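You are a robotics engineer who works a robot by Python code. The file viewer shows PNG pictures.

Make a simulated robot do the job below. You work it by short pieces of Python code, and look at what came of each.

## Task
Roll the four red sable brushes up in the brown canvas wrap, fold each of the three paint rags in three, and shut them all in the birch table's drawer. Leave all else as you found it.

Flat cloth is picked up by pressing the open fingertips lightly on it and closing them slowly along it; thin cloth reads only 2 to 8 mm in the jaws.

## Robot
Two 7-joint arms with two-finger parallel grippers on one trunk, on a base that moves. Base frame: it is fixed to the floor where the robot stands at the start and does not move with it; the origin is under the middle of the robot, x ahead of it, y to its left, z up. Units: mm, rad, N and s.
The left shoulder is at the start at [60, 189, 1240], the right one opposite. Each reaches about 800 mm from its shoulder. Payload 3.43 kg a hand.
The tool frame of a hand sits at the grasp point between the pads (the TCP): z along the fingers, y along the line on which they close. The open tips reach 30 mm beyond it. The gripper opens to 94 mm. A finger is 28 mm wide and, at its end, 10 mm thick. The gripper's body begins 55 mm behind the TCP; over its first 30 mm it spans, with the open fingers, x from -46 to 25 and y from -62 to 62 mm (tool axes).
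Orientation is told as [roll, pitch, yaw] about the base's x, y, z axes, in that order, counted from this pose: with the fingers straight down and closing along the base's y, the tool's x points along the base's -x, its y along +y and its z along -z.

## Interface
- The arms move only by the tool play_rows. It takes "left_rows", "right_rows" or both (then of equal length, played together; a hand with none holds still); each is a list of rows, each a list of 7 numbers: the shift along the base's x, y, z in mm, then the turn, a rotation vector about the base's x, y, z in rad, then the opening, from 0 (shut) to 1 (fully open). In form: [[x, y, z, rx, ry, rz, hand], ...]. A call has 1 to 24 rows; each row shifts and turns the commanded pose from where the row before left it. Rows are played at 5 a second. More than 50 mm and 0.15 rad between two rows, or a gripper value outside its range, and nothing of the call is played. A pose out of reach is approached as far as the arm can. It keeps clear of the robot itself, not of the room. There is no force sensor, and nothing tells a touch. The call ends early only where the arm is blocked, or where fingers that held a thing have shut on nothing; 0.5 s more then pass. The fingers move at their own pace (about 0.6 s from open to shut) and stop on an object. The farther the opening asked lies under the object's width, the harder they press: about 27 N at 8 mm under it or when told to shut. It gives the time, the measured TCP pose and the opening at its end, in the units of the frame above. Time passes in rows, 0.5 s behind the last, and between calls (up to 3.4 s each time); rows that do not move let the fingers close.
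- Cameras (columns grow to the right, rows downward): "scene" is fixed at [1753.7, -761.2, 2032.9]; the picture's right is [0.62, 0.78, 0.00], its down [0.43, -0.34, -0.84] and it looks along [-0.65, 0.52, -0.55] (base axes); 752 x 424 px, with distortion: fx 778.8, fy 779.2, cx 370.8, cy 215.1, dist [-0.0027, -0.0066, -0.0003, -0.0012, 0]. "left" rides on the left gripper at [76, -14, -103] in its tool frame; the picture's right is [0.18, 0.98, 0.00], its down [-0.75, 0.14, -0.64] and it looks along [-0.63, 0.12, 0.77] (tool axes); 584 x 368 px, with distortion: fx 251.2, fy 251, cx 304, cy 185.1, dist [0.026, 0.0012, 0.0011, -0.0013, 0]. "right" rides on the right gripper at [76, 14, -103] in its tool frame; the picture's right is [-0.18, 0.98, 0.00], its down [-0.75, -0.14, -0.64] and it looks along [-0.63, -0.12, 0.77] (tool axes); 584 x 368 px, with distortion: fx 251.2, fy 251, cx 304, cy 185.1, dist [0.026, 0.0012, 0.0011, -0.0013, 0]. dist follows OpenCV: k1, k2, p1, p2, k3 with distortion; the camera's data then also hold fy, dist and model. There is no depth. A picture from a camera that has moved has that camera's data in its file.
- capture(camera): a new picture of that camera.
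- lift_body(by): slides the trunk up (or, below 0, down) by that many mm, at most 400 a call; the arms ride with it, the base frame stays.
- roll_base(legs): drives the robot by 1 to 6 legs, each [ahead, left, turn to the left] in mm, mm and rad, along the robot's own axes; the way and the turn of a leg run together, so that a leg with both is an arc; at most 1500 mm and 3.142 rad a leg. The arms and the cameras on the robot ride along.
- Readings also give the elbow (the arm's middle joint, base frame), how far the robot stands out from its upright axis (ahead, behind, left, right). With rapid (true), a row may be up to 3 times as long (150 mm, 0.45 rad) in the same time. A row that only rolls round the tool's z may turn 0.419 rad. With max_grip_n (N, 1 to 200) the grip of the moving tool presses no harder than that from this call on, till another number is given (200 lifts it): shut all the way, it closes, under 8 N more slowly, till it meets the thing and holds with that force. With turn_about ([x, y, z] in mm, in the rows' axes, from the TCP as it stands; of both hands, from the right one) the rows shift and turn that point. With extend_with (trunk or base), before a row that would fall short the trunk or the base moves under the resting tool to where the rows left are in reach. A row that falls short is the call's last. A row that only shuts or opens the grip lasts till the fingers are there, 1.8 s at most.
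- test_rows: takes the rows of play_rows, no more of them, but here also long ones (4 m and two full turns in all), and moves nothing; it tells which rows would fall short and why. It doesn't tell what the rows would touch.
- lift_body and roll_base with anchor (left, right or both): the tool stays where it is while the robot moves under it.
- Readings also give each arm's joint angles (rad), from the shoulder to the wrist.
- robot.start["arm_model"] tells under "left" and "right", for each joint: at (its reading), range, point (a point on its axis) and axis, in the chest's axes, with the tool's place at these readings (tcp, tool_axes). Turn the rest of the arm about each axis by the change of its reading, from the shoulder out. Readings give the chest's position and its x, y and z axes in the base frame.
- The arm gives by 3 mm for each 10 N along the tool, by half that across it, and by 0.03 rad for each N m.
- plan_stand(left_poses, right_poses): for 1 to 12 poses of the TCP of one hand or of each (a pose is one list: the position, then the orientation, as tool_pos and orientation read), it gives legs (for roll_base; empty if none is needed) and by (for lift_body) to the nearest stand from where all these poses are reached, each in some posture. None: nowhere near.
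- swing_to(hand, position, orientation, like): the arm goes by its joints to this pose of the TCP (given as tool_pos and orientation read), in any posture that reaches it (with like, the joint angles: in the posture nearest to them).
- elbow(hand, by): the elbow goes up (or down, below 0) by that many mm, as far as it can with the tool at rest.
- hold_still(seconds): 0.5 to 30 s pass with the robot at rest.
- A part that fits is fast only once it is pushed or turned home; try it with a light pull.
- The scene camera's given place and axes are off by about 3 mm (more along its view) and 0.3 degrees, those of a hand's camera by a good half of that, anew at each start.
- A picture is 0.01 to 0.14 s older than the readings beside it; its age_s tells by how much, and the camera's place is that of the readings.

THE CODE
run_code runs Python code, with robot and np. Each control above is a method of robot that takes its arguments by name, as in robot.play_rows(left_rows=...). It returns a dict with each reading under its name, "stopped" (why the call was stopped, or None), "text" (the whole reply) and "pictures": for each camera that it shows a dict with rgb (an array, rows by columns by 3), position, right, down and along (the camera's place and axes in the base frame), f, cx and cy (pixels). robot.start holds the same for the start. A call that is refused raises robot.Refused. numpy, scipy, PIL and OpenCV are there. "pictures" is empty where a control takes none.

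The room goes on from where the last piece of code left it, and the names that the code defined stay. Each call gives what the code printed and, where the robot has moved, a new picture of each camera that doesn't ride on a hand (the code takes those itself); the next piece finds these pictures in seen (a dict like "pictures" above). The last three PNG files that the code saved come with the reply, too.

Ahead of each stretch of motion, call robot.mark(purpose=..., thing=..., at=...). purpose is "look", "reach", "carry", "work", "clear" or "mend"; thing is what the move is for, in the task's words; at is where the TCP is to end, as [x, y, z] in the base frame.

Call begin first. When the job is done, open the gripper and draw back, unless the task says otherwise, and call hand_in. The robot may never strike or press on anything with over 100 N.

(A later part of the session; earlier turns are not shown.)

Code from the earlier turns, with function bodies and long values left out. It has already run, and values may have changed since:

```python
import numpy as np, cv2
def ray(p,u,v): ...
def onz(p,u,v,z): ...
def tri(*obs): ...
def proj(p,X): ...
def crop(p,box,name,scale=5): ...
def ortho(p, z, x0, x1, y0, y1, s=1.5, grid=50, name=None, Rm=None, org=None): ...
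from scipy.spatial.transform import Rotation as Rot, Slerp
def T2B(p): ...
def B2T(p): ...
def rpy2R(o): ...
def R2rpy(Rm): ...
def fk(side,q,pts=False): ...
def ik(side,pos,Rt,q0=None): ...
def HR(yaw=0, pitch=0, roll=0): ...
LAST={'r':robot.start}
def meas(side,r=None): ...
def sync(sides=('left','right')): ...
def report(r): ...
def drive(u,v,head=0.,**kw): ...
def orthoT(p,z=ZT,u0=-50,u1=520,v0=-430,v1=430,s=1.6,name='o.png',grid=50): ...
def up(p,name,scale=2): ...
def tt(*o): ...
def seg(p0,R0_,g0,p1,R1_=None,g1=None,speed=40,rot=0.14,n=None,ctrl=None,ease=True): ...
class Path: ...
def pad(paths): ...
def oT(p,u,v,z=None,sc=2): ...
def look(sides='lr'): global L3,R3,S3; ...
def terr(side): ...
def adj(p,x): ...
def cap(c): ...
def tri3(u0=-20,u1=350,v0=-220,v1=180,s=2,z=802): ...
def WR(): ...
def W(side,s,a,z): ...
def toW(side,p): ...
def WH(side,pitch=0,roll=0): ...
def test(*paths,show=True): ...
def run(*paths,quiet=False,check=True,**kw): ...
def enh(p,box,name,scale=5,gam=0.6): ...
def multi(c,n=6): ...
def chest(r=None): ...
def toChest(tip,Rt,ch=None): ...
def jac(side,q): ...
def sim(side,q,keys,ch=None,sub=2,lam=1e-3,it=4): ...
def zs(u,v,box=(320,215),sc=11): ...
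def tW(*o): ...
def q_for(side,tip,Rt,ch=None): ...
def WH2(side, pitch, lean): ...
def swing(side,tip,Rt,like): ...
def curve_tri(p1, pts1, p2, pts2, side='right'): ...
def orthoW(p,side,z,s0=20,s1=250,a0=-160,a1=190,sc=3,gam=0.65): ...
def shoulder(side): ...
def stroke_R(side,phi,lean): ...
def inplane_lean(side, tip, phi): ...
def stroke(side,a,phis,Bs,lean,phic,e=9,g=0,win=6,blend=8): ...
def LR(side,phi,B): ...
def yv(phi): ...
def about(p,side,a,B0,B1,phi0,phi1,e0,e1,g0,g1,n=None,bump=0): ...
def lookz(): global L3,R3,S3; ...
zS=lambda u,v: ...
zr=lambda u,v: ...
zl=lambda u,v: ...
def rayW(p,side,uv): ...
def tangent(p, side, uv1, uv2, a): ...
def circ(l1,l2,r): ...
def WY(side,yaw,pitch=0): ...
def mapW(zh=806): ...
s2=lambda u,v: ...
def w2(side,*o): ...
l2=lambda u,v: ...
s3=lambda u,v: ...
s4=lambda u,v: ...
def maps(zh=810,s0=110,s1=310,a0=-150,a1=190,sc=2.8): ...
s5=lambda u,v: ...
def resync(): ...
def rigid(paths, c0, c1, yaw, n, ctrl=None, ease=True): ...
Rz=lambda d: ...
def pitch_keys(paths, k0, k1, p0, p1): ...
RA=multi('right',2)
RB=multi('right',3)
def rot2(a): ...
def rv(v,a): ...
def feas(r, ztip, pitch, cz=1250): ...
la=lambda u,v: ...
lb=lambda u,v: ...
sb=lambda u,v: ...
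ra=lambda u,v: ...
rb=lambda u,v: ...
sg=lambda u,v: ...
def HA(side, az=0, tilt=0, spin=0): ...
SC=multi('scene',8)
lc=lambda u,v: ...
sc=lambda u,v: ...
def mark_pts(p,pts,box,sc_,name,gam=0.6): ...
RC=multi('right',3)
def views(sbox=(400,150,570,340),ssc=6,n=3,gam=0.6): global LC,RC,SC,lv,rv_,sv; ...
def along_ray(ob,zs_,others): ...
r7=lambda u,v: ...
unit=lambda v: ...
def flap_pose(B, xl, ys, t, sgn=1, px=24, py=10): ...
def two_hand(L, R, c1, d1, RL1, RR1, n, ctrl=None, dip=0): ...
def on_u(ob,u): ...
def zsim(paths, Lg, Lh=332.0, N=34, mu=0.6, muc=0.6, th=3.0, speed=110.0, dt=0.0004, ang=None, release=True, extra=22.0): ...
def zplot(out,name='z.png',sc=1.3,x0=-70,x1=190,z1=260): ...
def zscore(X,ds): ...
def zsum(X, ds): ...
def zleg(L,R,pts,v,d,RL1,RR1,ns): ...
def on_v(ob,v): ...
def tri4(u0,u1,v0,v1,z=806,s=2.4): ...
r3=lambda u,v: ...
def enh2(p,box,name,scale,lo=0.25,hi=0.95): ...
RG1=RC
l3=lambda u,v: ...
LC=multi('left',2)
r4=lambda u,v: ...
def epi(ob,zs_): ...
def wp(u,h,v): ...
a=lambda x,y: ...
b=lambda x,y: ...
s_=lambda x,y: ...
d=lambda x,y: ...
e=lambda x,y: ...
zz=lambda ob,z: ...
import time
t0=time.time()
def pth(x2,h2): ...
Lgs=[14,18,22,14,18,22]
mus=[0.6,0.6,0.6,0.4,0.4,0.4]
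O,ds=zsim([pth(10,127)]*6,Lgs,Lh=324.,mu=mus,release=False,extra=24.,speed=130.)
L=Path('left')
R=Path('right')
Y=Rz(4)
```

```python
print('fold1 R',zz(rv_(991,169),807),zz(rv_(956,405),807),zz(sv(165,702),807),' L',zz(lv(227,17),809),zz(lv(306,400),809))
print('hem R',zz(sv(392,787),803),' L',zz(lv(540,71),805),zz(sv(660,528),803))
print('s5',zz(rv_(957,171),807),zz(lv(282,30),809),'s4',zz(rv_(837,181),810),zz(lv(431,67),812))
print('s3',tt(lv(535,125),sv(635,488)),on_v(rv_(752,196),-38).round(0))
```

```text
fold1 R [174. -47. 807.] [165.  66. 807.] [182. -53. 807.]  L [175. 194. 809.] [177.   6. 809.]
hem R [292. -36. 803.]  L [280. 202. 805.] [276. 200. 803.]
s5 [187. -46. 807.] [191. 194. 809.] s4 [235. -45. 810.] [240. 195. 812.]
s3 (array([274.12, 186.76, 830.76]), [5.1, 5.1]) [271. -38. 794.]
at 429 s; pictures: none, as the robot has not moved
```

```python
from scipy.interpolate import CubicSpline
def spl(P,pts,R1,n):
    p0,R0_,g=P.cur; X=np.array([p0]+[np.array(p,float) for p in pts]); s=np.r_[0,np.cumsum(np.linalg.norm(np.diff(X,axis=0),axis=1))]; s/=s[-1]
    c=CubicSpline(s,X); rv=Rot.from_matrix(R1@R0_.T).as_rotvec()
    for i in range(1,n+1):
        f=i/n; P.k.append((c(f),Rot.from_rotvec(rv*f).as_matrix()@R0_,g))
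L=Path('left'); R=Path('right')
spl(R,[wp(307,92,-30),wp(288,76,-32),wp(255,62,-34),wp(226,39,-36),wp(209,16,-37)],HR(90,-24,-12),15)
spl(L,[wp(304,82,172),wp(290,66,170),wp(262,54,168),wp(238,34,166),wp(224,16,165)],HR(-90,-22,-3),15)
print(sim('left',LAST['r']['left_joint angles'],L.k)[::4]); print(sim('right',LAST['r']['right_joint angles'],R.k)[::4])
print([round(np.linalg.norm(a[0]-b[0])) for a,b in zip(L.k,R.k)])
robot.mark(purpose='work',thing='white paint rag',at=T2B(R.cur[0]+[0,0,30]).tolist())
run(L,R,max_grip_n=18)
views((360,170,500,300),7)
```

```text
[[-0.01  1.03  0.28  1.19  0.05  0.45 -1.53  0.  ]
 [-0.02  1.04  0.34  1.23  0.09  0.28 -1.58  0.  ]
 [-0.02  0.92  0.55  1.29  0.36  0.09 -1.87  0.  ]
 [-0.03  0.67  1.17  0.89  0.63  0.06 -2.15  0.  ]]
[[-0.44  1.21  0.2   0.88 -0.51  0.82 -0.88  0.  ]
 [-0.45  1.15  0.33  0.98 -0.65  0.63 -0.69  0.  ]
 [-0.48  0.99  0.55  1.09 -0.91  0.47 -0.35  0.  ]
 [-0.51  0.89  0.82  1.03 -1.22  0.4   0.03  0.  ]]
[203, 202, 202, 202, 202, 202, 202, 202, 202, 202, 202, 202, 203, 203, 203]
left tip [223.4  164.55 817.75] err [-0.6  -0.45  0.25] 0.2deg gap 6.5 q [-0.03, 0.61, 1.42, 0.67, 0.61, 0.06, -2.13]
right tip [208.25 -35.24 819.56] err [-0.75  1.76  2.06] 0.2deg gap 6.0 q [-0.53, 0.86, 0.96, 0.95, -1.34, 0.39, 0.17]
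t 432.4 stopped None chest z 1239.4
at 432 s; pictures: scene, s.png, r.png, l.png
```

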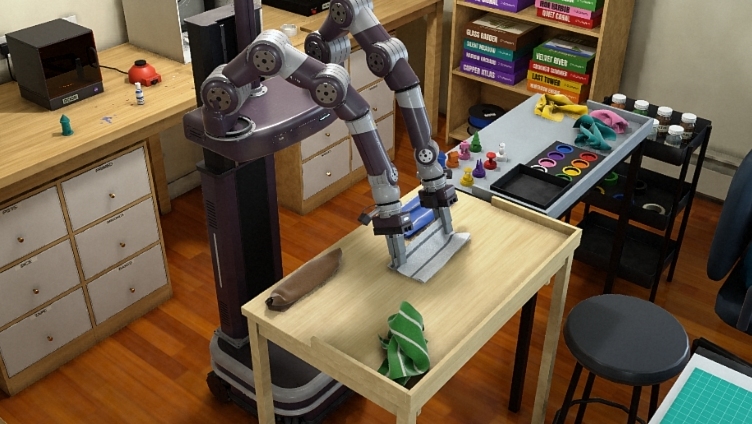

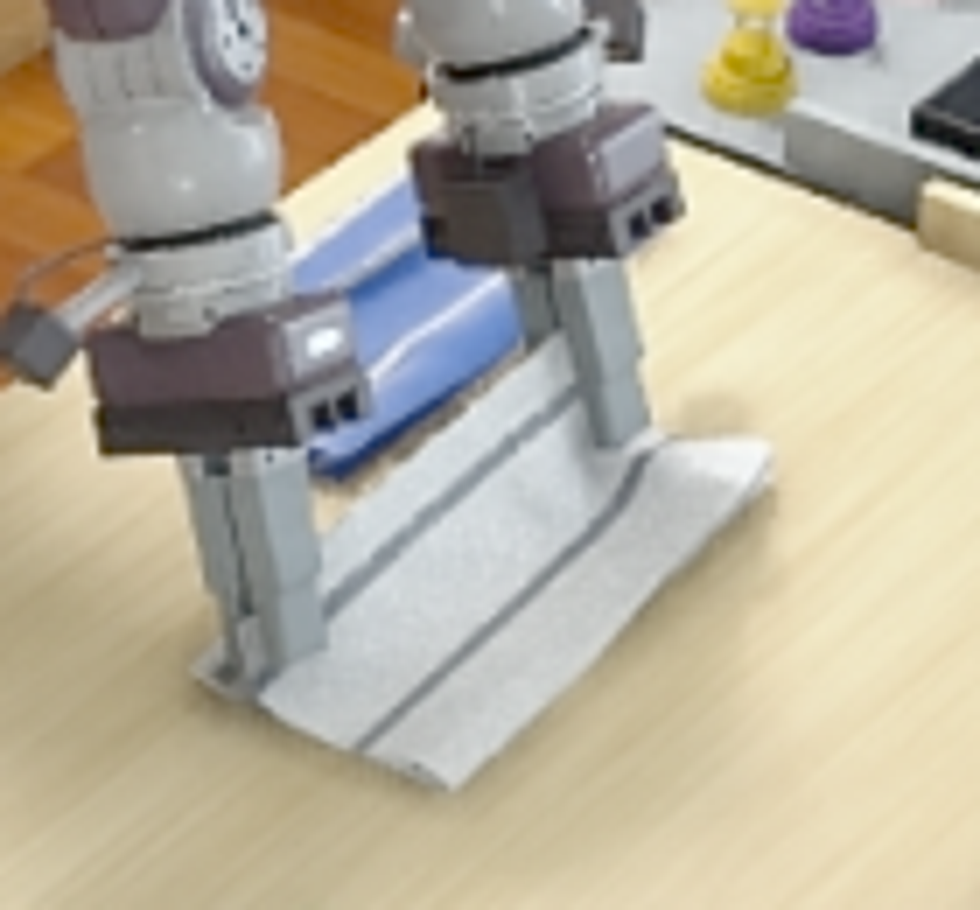

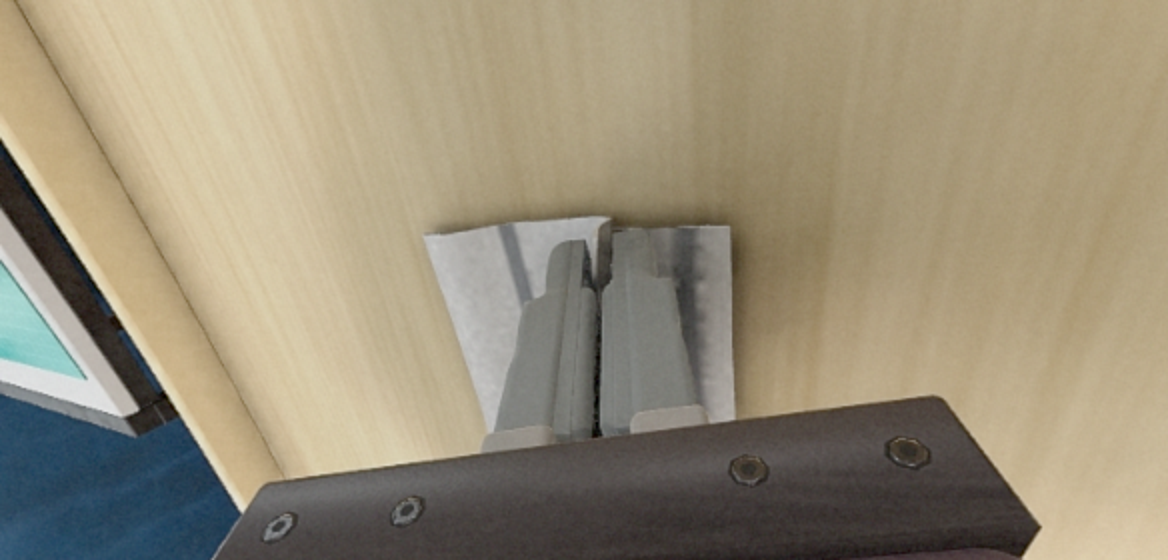

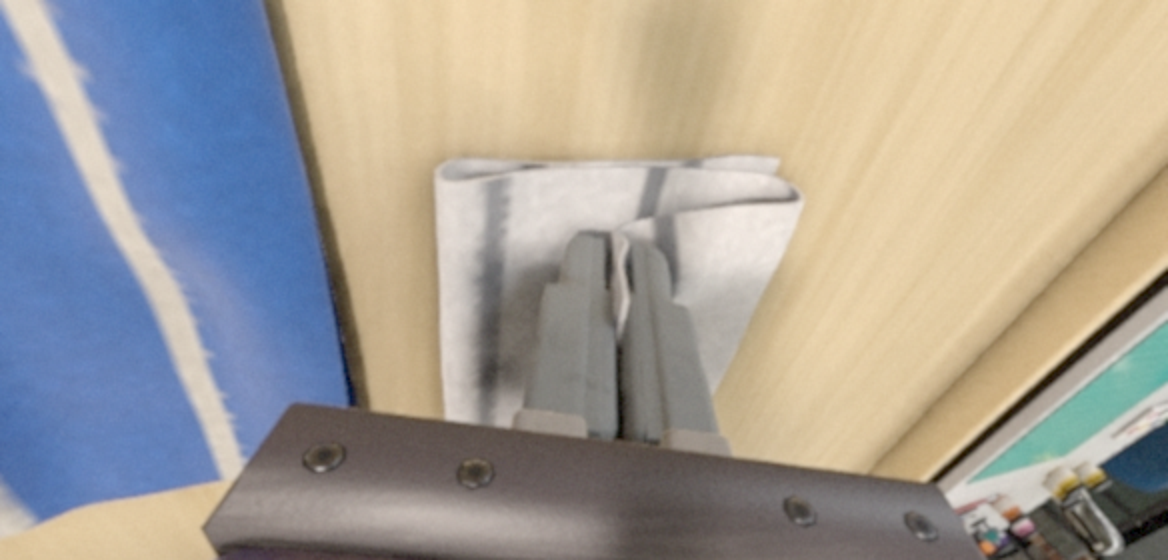

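```python
L=Path('left'); R=Path('right')
L.by([-5,0,1],g=13,n=2); R.by([-5,0,0],g=13,n=2)
L.by([-46,0,4],HR(-90,-10,-5),g=15,n=6,ease=False); R.by([-40,0,2],HR(90,-16,-12),g=15,n=6,ease=False)
L.by([-8,5,85],HR(-90,-6,-5),g=40,n=5); R.by([-8,-10,85],HR(90,-10,-8),g=40,n=5)
print(sim('left',LAST['r']['left_joint angles'],L.k)[::3])
robot.mark(purpose='clear',thing='white paint rag',at=T2B(R.cur[0]+[0,0,30]).tolist())
try: run(L,R)
except RuntimeError as e_: print(e_)
views((360,170,500,300),7)
```

```text
[[-0.03  0.62  1.43  0.65  0.61  0.07 -2.13  0.  ]
 [-0.02  0.6   1.36  0.78  0.58  0.1  -2.11  0.  ]
 [-0.01  0.61  1.24  0.93  0.49  0.17 -2.03  0.  ]
 [ 0.    0.53  1.14  1.09  0.37  0.24 -1.92  0.  ]
 [ 0.01  0.39  1.07  1.23  0.26  0.35 -1.82  0.  ]]
left tip [164.59 170.31 908.37] err [-0.41  0.31  0.87] 0.1deg gap 40.3 q [0.01, 0.43, 0.99, 1.3, 0.28, 0.32, -1.83]
right tip [155.88 -46.12 905.71] err [-0.12  0.88  1.21] 0.3deg gap 40.1 q [-0.47, 0.68, 0.6, 1.51, -0.67, 0.32, -0.47]
t 435.5 stopped None chest z 1242.7
at 435 s; pictures: scene, s.png, r.png, l.png
```

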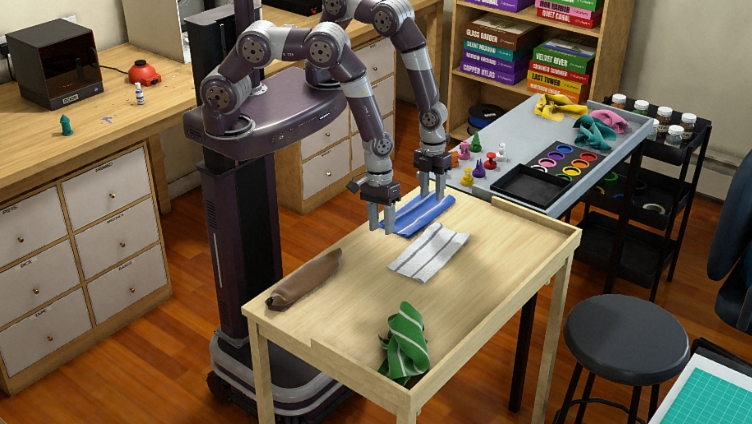

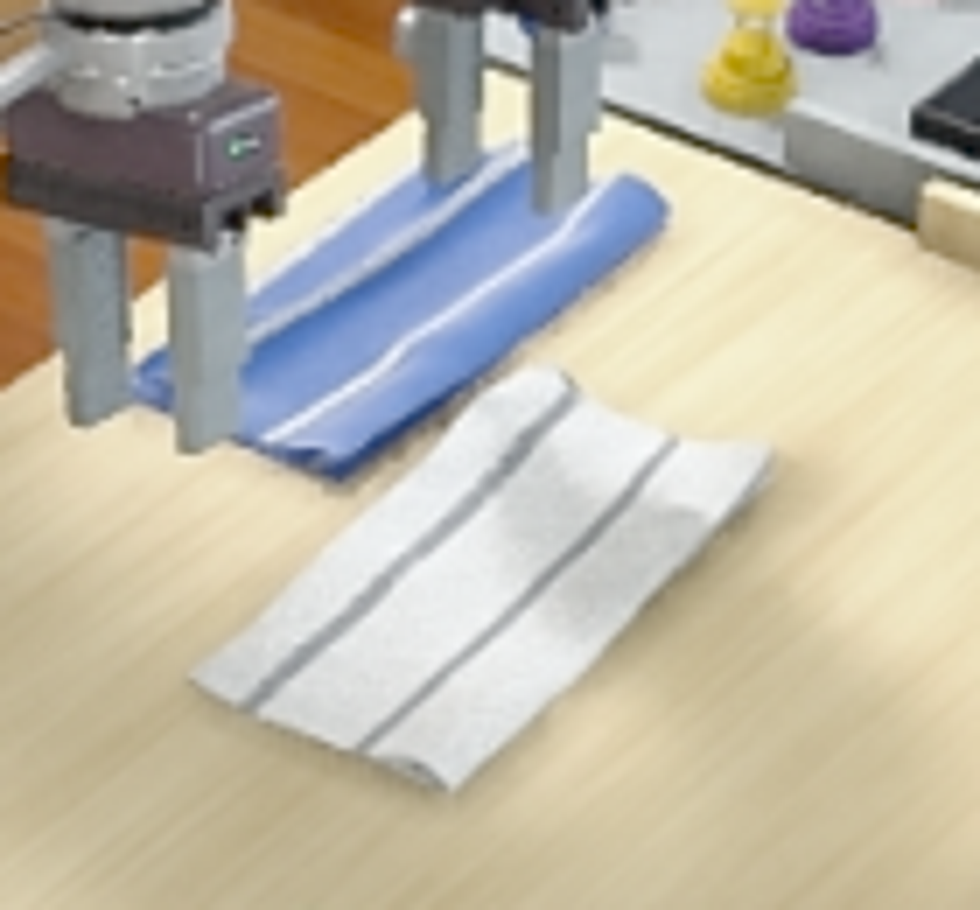

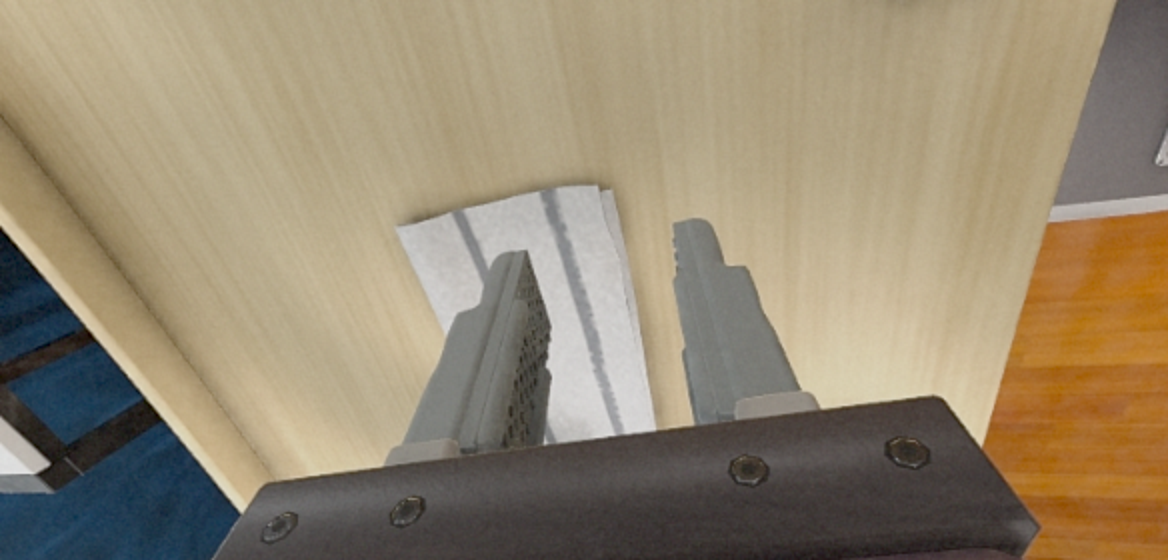

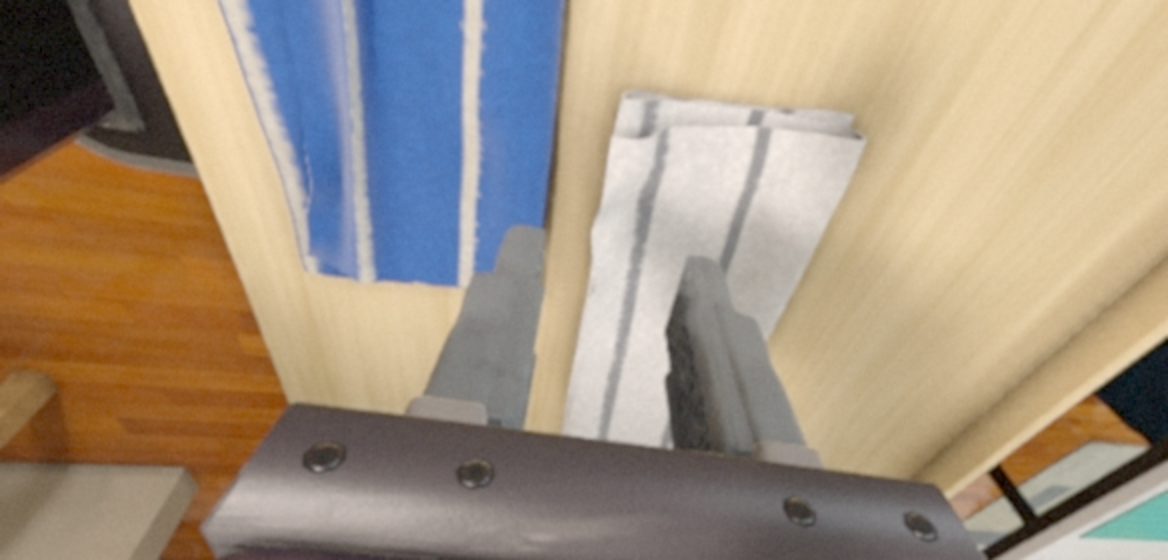

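```python
LW=LC; RWh=RC; SW=SC
enh(SC,(365,290,445,395),'s.png',10,0.7)
def gbox(p,m=12):
    P=np.array([proj(p,T2B(np.array(x,float)))[0] for x in [(u,v,z) for u in (325,480) for v in (-395,-180) for z in (801,870)]]); a=P.min(0)-m; b=P.max(0)+m
    H,W=p['rgb'].shape[:2]; return (int(max(0,a[0])),int(max(0,a[1])),int(min(W,b[0])),int(min(H,b[1])))
for nm in ('RA','RB','RG1','SR'):
    p=globals()[nm]; print(nm,B2T(p['position']).round(0),gbox(p))
enh(RG1,gbox(RG1),'a.png',4,0.7); enh(RB,gbox(RB),'b.png',5,0.7)
```

```text
RA [ 175. -364. 1084.] (0, 0, 234, 232)
RB [ 335. -360. 1083.] (40, 0, 354, 213)
RG1 [ 222. -114. 1129.] (0, 0, 235, 167)
SR [ 1186. -1354.  2035.] (331, 280, 468, 407)
at 435 s; pictures: s.png, a.png, b.png
```

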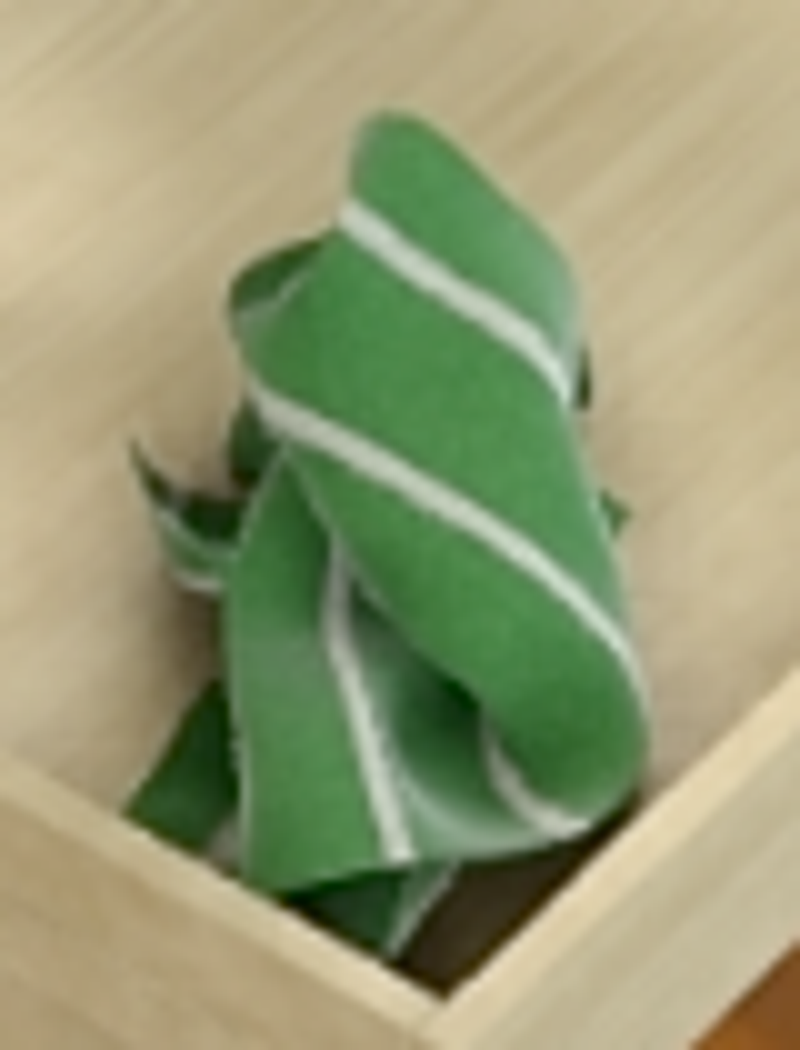

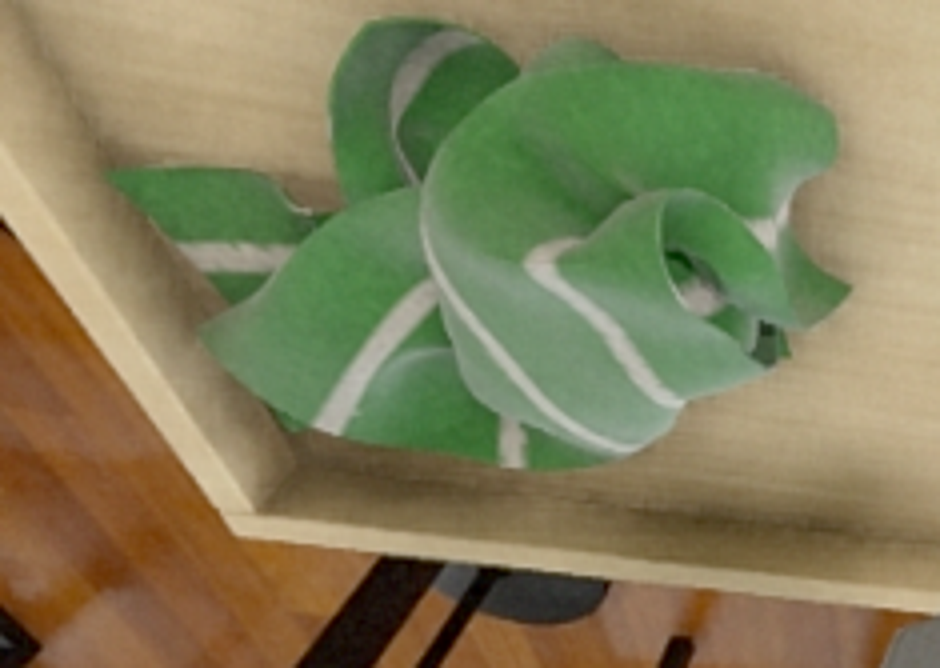

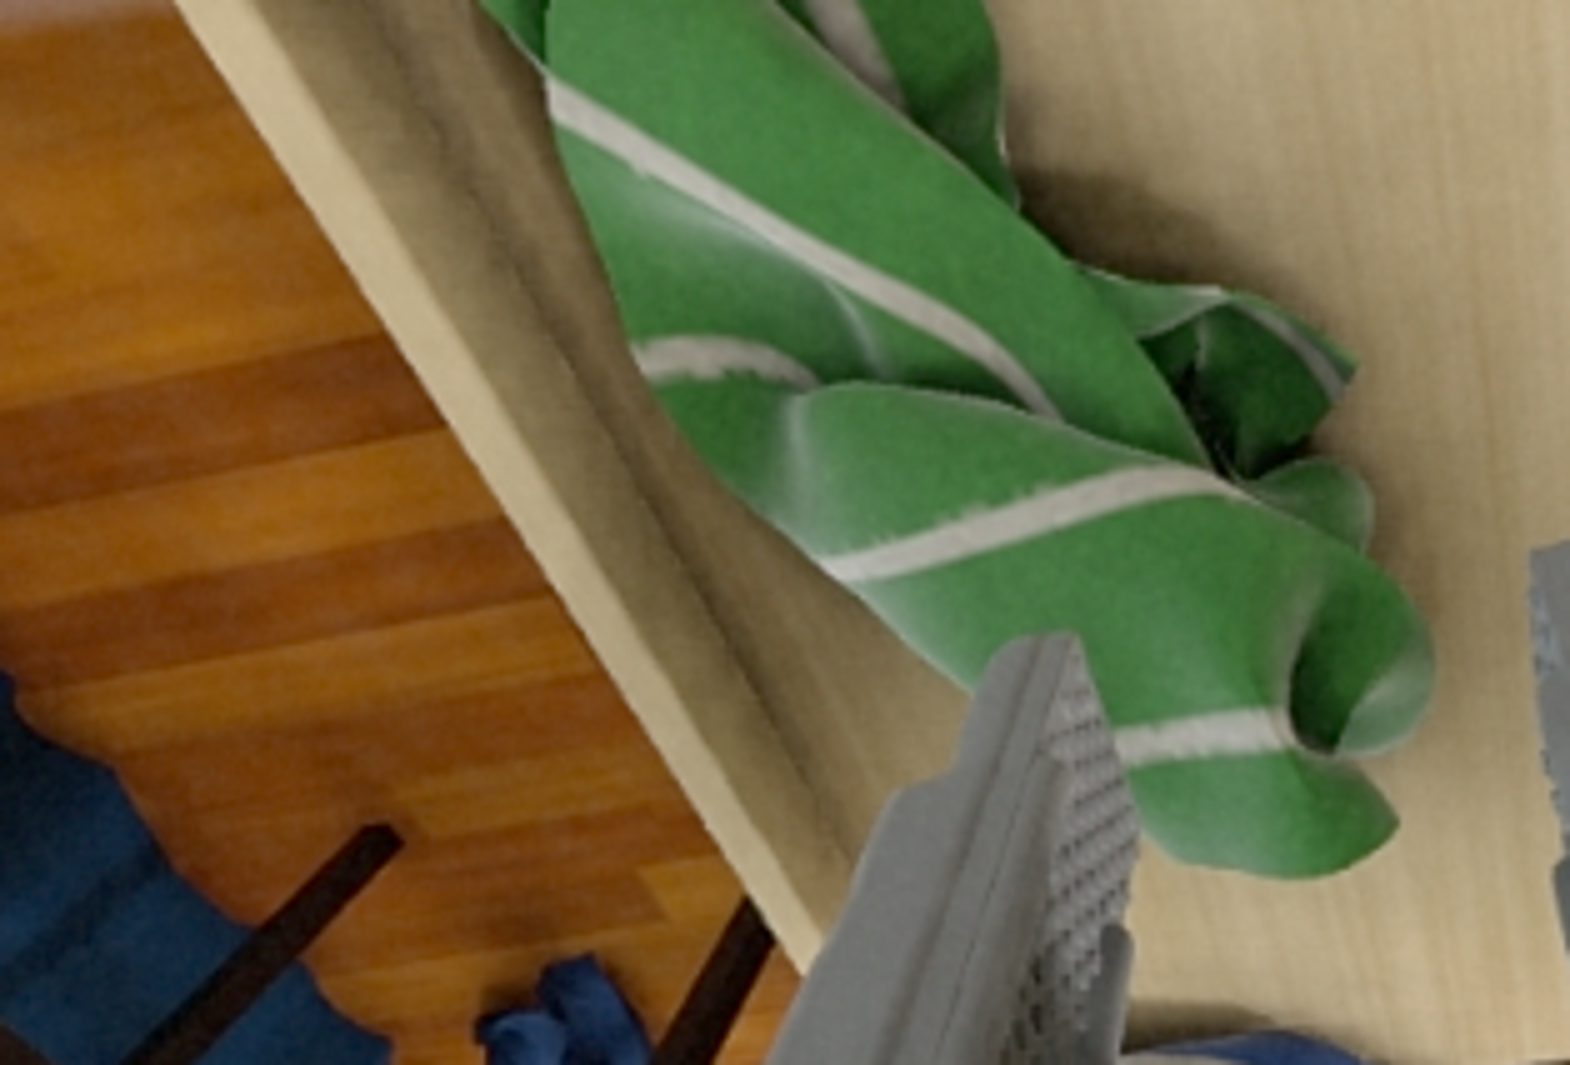

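```python
s_=lambda x,y:(SW,365+x/10-.5,290+y/10-.5); g1=lambda x,y:(RG1,x/4-.5,y/4-.5); rb=lambda x,y:(RB,40+x/5-.5,y/5-.5)
print('corner top',tt(s_(245,890),g1(203,335)))
print('s1 end',tt(s_(403,860),g1(322,428)),tt(s_(403,860),rb(548,100)),tt(g1(322,428),rb(548,100)))
print('s2 end',tt(s_(575,832),g1(512,466)),tt(s_(575,832),rb(640,365)))
print('flat corner',tt(s_(125,815),g1(108,175)))
print('standing',tt(s_(132,440),rb(1356,365)))
print('left pointy',[zz(g1(850,288),z) for z in (805,820,840,860)], tt(g1(850,288),s_(395,110)), tt(g1(850,288),s_(630,512)))
print('g1 790,352',[zz(g1(790,352),z) for z in (805,820,840)],tt(g1(790,352),s_(630,512)))
print('top',tt(s_(395,112),rb(1398,822)))
enh(RA,gbox(RA),'a.png',5,0.7)
enh(RB,(40,0,354,213),'b.png',3,0.7)
```

```text
corner top (array([ 441.96, -379.63,  815.93]), [0.2, 0.2])
s1 end (array([ 466.67, -355.96,  821.87]), [0.1, 0.1]) (array([ 468.25, -354.15,  822.9 ]), [2.5, 2.5]) (array([ 466.05, -352.91,  825.97]), [2.2, 2.2])
s2 end (array([ 482.88, -312.14,  806.82]), [1.0, 1.0]) (array([ 483.72, -310.31,  808.05]), [3.2, 3.2])
flat corner (array([ 401.19, -378.09,  812.66]), [4.7, 4.7])
standing (array([ 339.86, -288.12,  825.82]), [2.0, 2.0])
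left pointy [array([ 395., -189.,  805.]), array([ 387., -186.,  820.]), array([ 376., -181.,  840.]), array([ 366., -176.,  860.])] (array([ 351.26, -184.01,  866.44]), [13.9, 13.9]) (array([ 411.76, -194.43,  776.63]), [1.9, 1.9])
g1 790,352 [array([ 421., -210.,  805.]), array([ 412., -206.,  820.]), array([ 400., -200.,  840.])] (array([ 425.7 , -212.4 ,  797.74]), [0.2, 0.2])
top (array([ 347.4 , -205.62,  870.26]), [3.5, 3.5])
at 435 s; pictures: a.png, b.png
```

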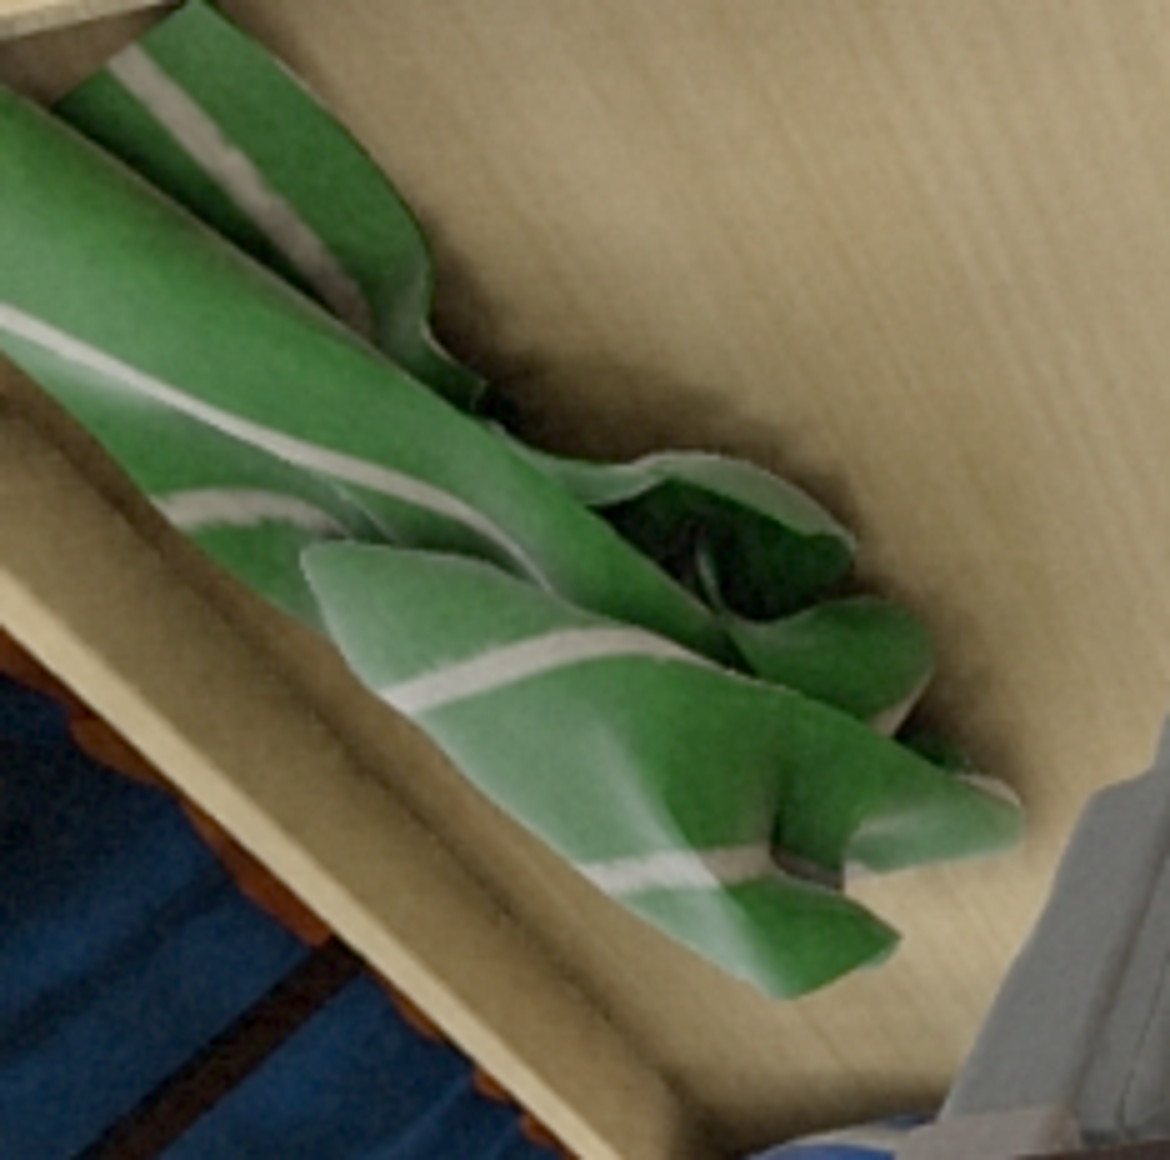

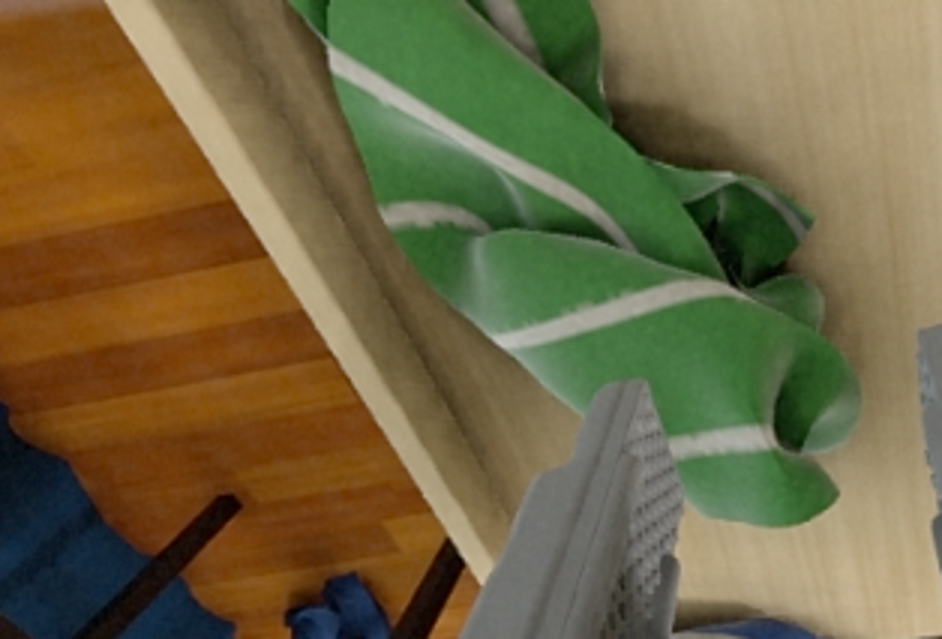

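```python
def fake(side,tip,Rt,ref):
    t0,R0_=meas(side); p=dict(ref); 
    T=lambda x: T2B(np.array(tip)+Rt@(R0_.T@(B2T(x)-t0)))
    p['position']=T(ref['position'])
    for k in ('right','down','along'): p[k]=(T(np.array(ref['position'])+100*np.array(ref[k]))-p['position'])/100
    return p
pa=fake('right',[326.88,-44.05,1143.06],HR(90,-28,-25),RC); pb=fake('right',[175.9,-45.46,1061.59],HR(90,-16,-23),RC)
pc=fake('right',[315.33,-50.09,1219.22],Rz(53)@HR(90,-22,-28),RC); pd=fake('right',[314.66,-49.47,1218.67],Rz(25)@HR(90,-22,-28),RC)
h=lambda p,x,y:(p,x/2-.25,y/2-.25)
print(tt(g1(850,288),h(pa,742,52),h(pb,440,56),h(pc,857,86),h(pd,770,82)))
print(tt(g1(850,288),h(pb,440,56)),tt(h(pa,742,52),h(pb,440,56)))
print('lobe',tt(g1(832,130),h(pa,803,46),h(pb,488,47),h(pc,890,133),h(pd,818,101)))
enh(RG1,(140,25,225,105),'a.png',12,0.6)
```

```text
(array([ 399.58, -190.31,  797.11]), [0.7, 1.6, 1.2, 2.2, 0.6])
(array([ 397.17, -190.18,  800.92]), [0.2, 0.2]) (array([ 396.59, -189.77,  801.63]), [0.3, 0.3])
lobe (array([ 347.1 , -187.4 ,  810.41]), [1.4, 1.5, 0.1, 0.5, 1.0])
at 435 s; pictures: a.png
```

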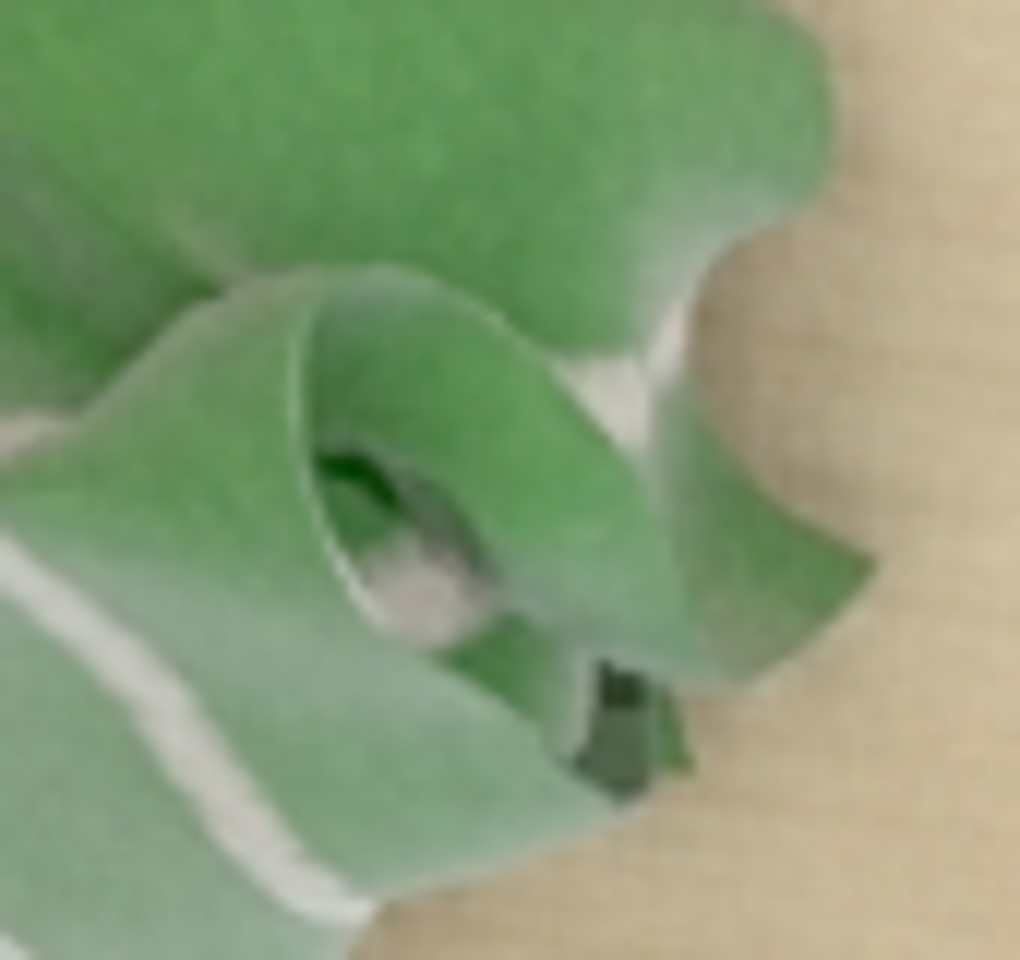

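```python
robot.mark(purpose='reach',thing='green paint rag',at=T2B(np.array([397,-192,840.])).tolist())
drive(-150,-60); resync()
R=Path('right'); R.to([402,-190,925],HR(115,-6,0),g=36,n=6)
print(sim('right',LAST['r']['right_joint angles'],R.k)[-1])
RG2=multi('right',3)
run(R)
views((350,250,480,400),6); RG3=RC; LG3=LC
enh(RG2,(150,0,400,130),'l.png',4,0.7)
```

```text
left tip [304.51 110.85 908.07] err [0. 0. 0.] 0.0deg gap 40.3 q [0.01, 0.43, 0.99, 1.31, 0.28, 0.32, -1.83]
right tip [ 296.14 -105.41  906.02] err [0. 0. 0.] 0.0deg gap 40.1 q [-0.47, 0.68, 0.6, 1.51, -0.67, 0.32, -0.47]
t 437.4 stopped None chest z 1242.6
robot T [-148.05  -60.68    0.  ] -0.004
[-0.13  0.97  0.19  1.38 -0.03  0.49 -1.85  0.  ]
left tip [304.46 110.65 908.07] err [-0.04 -0.2   1.  ] 0.0deg gap 40.3 q [0.01, 0.43, 0.99, 1.31, 0.28, 0.32, -1.83]
right tip [ 402.05 -189.89  925.76] err [0.05 0.11 0.76] 0.3deg gap 37.2 q [-0.13, 0.96, 0.2, 1.39, -0.02, 0.49, -1.85]
t 439.2 stopped None chest z 1242.6
at 439 s; pictures: scene, s.png, r.png, l.png
```

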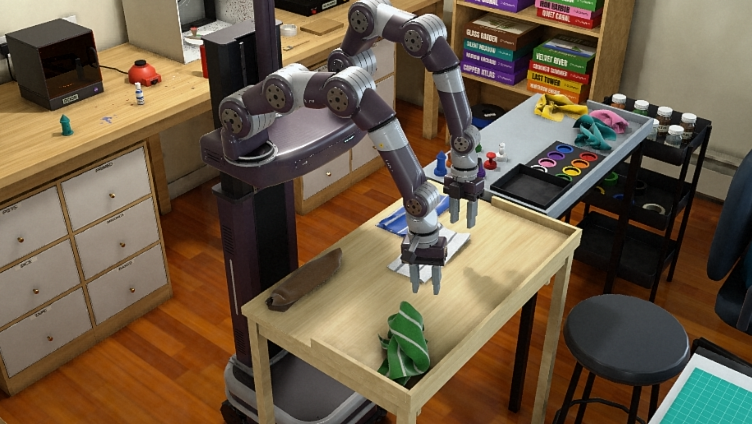

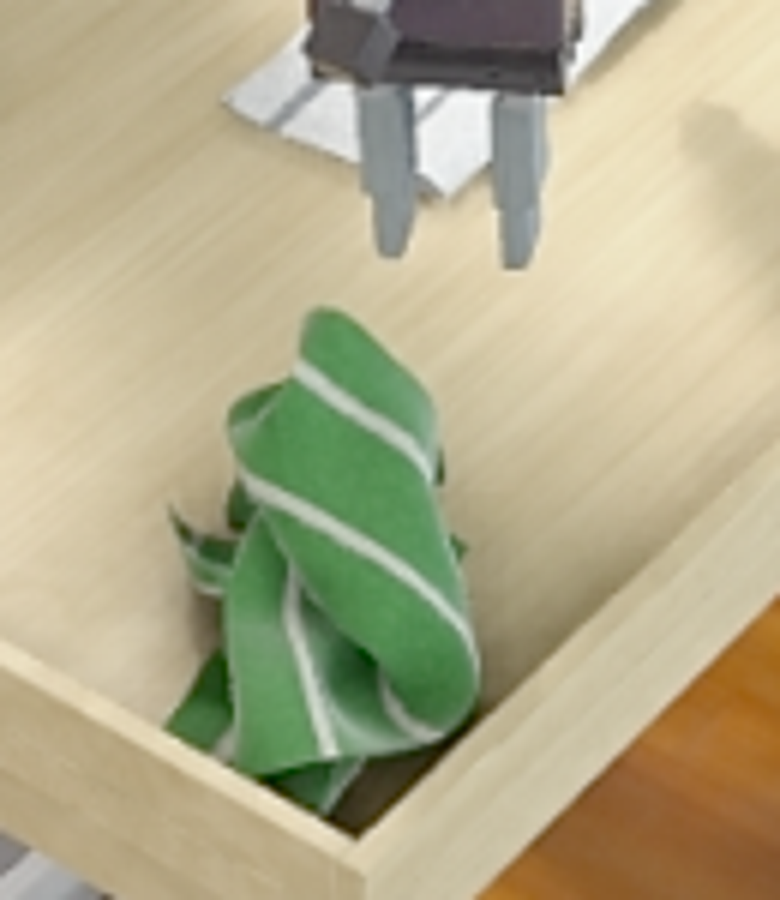

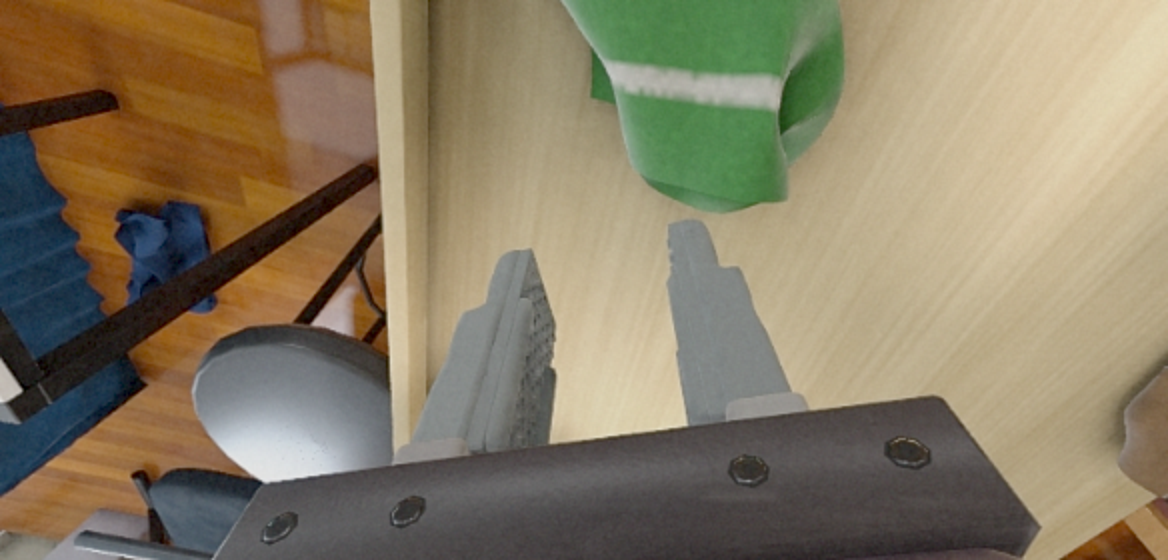

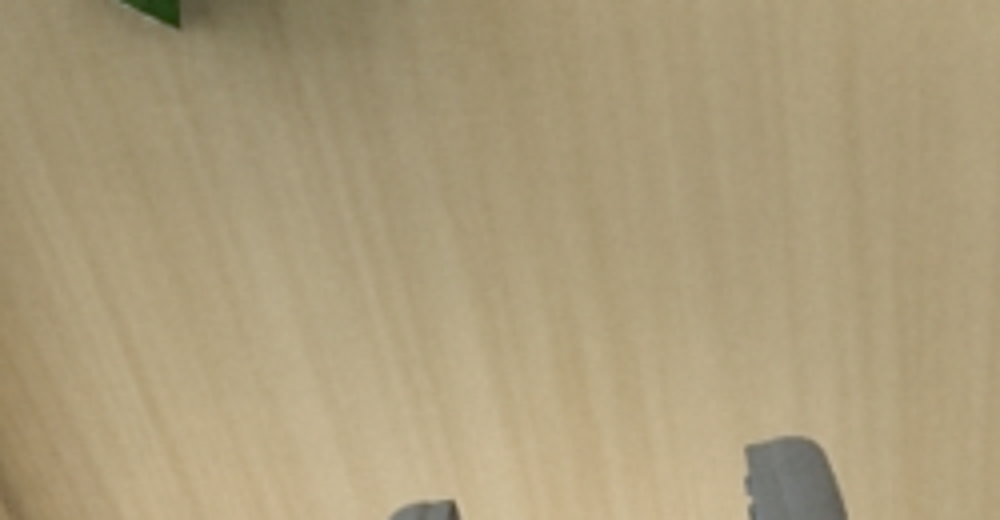

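```python
r3=lambda x,y:(RG3,x/2-.25,y/2-.25)
print(B2T(RG3['position']))
for nm,x in (('C4',(397,-190,801)),('C5',(425,-212,801)),('top',(347,-206,870)),('lobe',(347,-187,810))): print(nm,proj(RG3,T2B(np.array(x,float)))*2)
gz=lambda x,y:(RG1,140+x/12-.5,25+y/12-.5)
for nm,a_,b_ in (('rimtop',(330,280),(786,198)),('rimfar',(630,800),(640,178)),('e1',(720,685),(690,205)),('e1b',(650,490),(725,212)),('s-end',(370,905),(610,75)),('C5',(692,772),(592,97))):
    print(nm,tt(gz(*a_),r3(*b_)))
enh(RG3,(280,0,440,130),'r.png',7,0.7)
```

```text
[ 406.44 -263.39 1060.11]
C4 [[642.03 159.21]]
C5 [[597.3   93.17]]
top [[774.21 208.69]]
lobe [[737.34 199.89]]
rimtop (array([ 344.91, -211.96,  871.39]), [0.8, 0.8])
rimfar (array([ 396.8 , -200.1 ,  856.07]), [1.8, 1.8])
e1 (array([ 377.81, -192.79,  859.47]), [3.0, 3.0])
e1b (array([ 362.31, -195.34,  858.96]), [1.1, 1.1])
s-end (array([ 417.75, -229.44,  848.4 ]), [1.3, 1.3])
C5 (array([ 426.49, -210.84,  800.91]), [1.1, 1.1])
at 439 s; pictures: r.png
```

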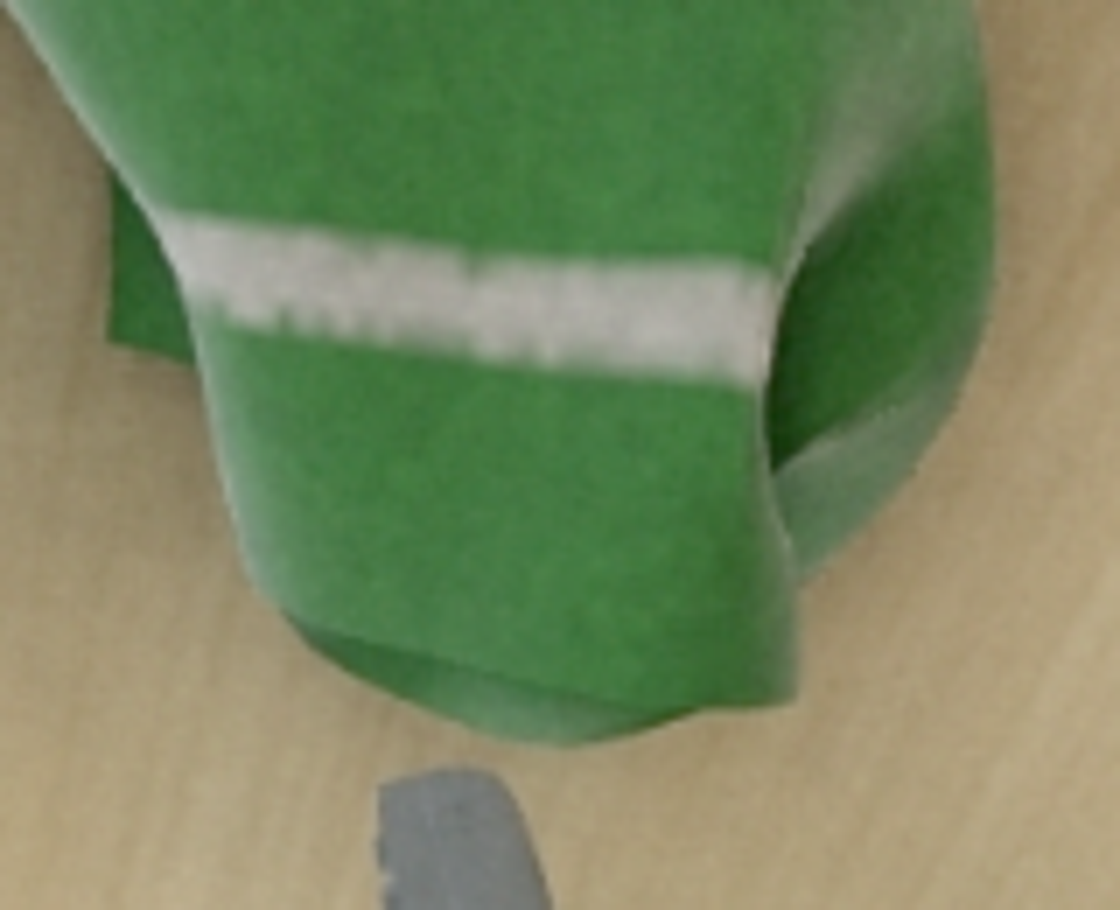

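```python
L=Path('left'); R=Path('right')
L.to([382,-128,850],HR(-90,-18,-42),g=44,n=10,ctrl=[[350,0,920]]); R.to([270,-300,1000],HR(90,-20,10),g=40,n=7); R.wait(3)
print(sim('left',LAST['r']['left_joint angles'],L.k)[[4,-1]]); print(sim('right',LAST['r']['right_joint angles'],R.k)[-1])
robot.mark(purpose='reach',thing='green paint rag, corner',at=T2B(np.array([385,-180,835.])).tolist())
run(L,R)
views((350,250,480,400),6); LG4=LC; RG4=RC
enh(LC,(220,20,400,200),'l.png',6,0.7)
```

```text
[[-0.12  0.49  1.22  0.9   1.    0.44 -2.29  0.  ]
 [-0.26  0.9   1.3   0.35  1.55  0.57 -2.56  0.  ]]
[ 0.3  -0.01  1.05  1.69  1.15  0.29 -2.94  0.  ]
left tip [ 382.74 -128.58  850.49] err [ 0.74 -0.58  0.49] 0.3deg gap 43.2 q [-0.26, 0.89, 1.32, 0.32, 1.52, 0.56, -2.52]
right tip [ 270.41 -300.7  1000.63] err [ 0.41 -0.7   0.63] 0.1deg gap 40.1 q [0.31, -0.02, 1.06, 1.68, 1.13, 0.29, -2.92]
t 442.2 stopped None chest z 1242.8
at 442 s; pictures: scene, s.png, r.png, l.png
```

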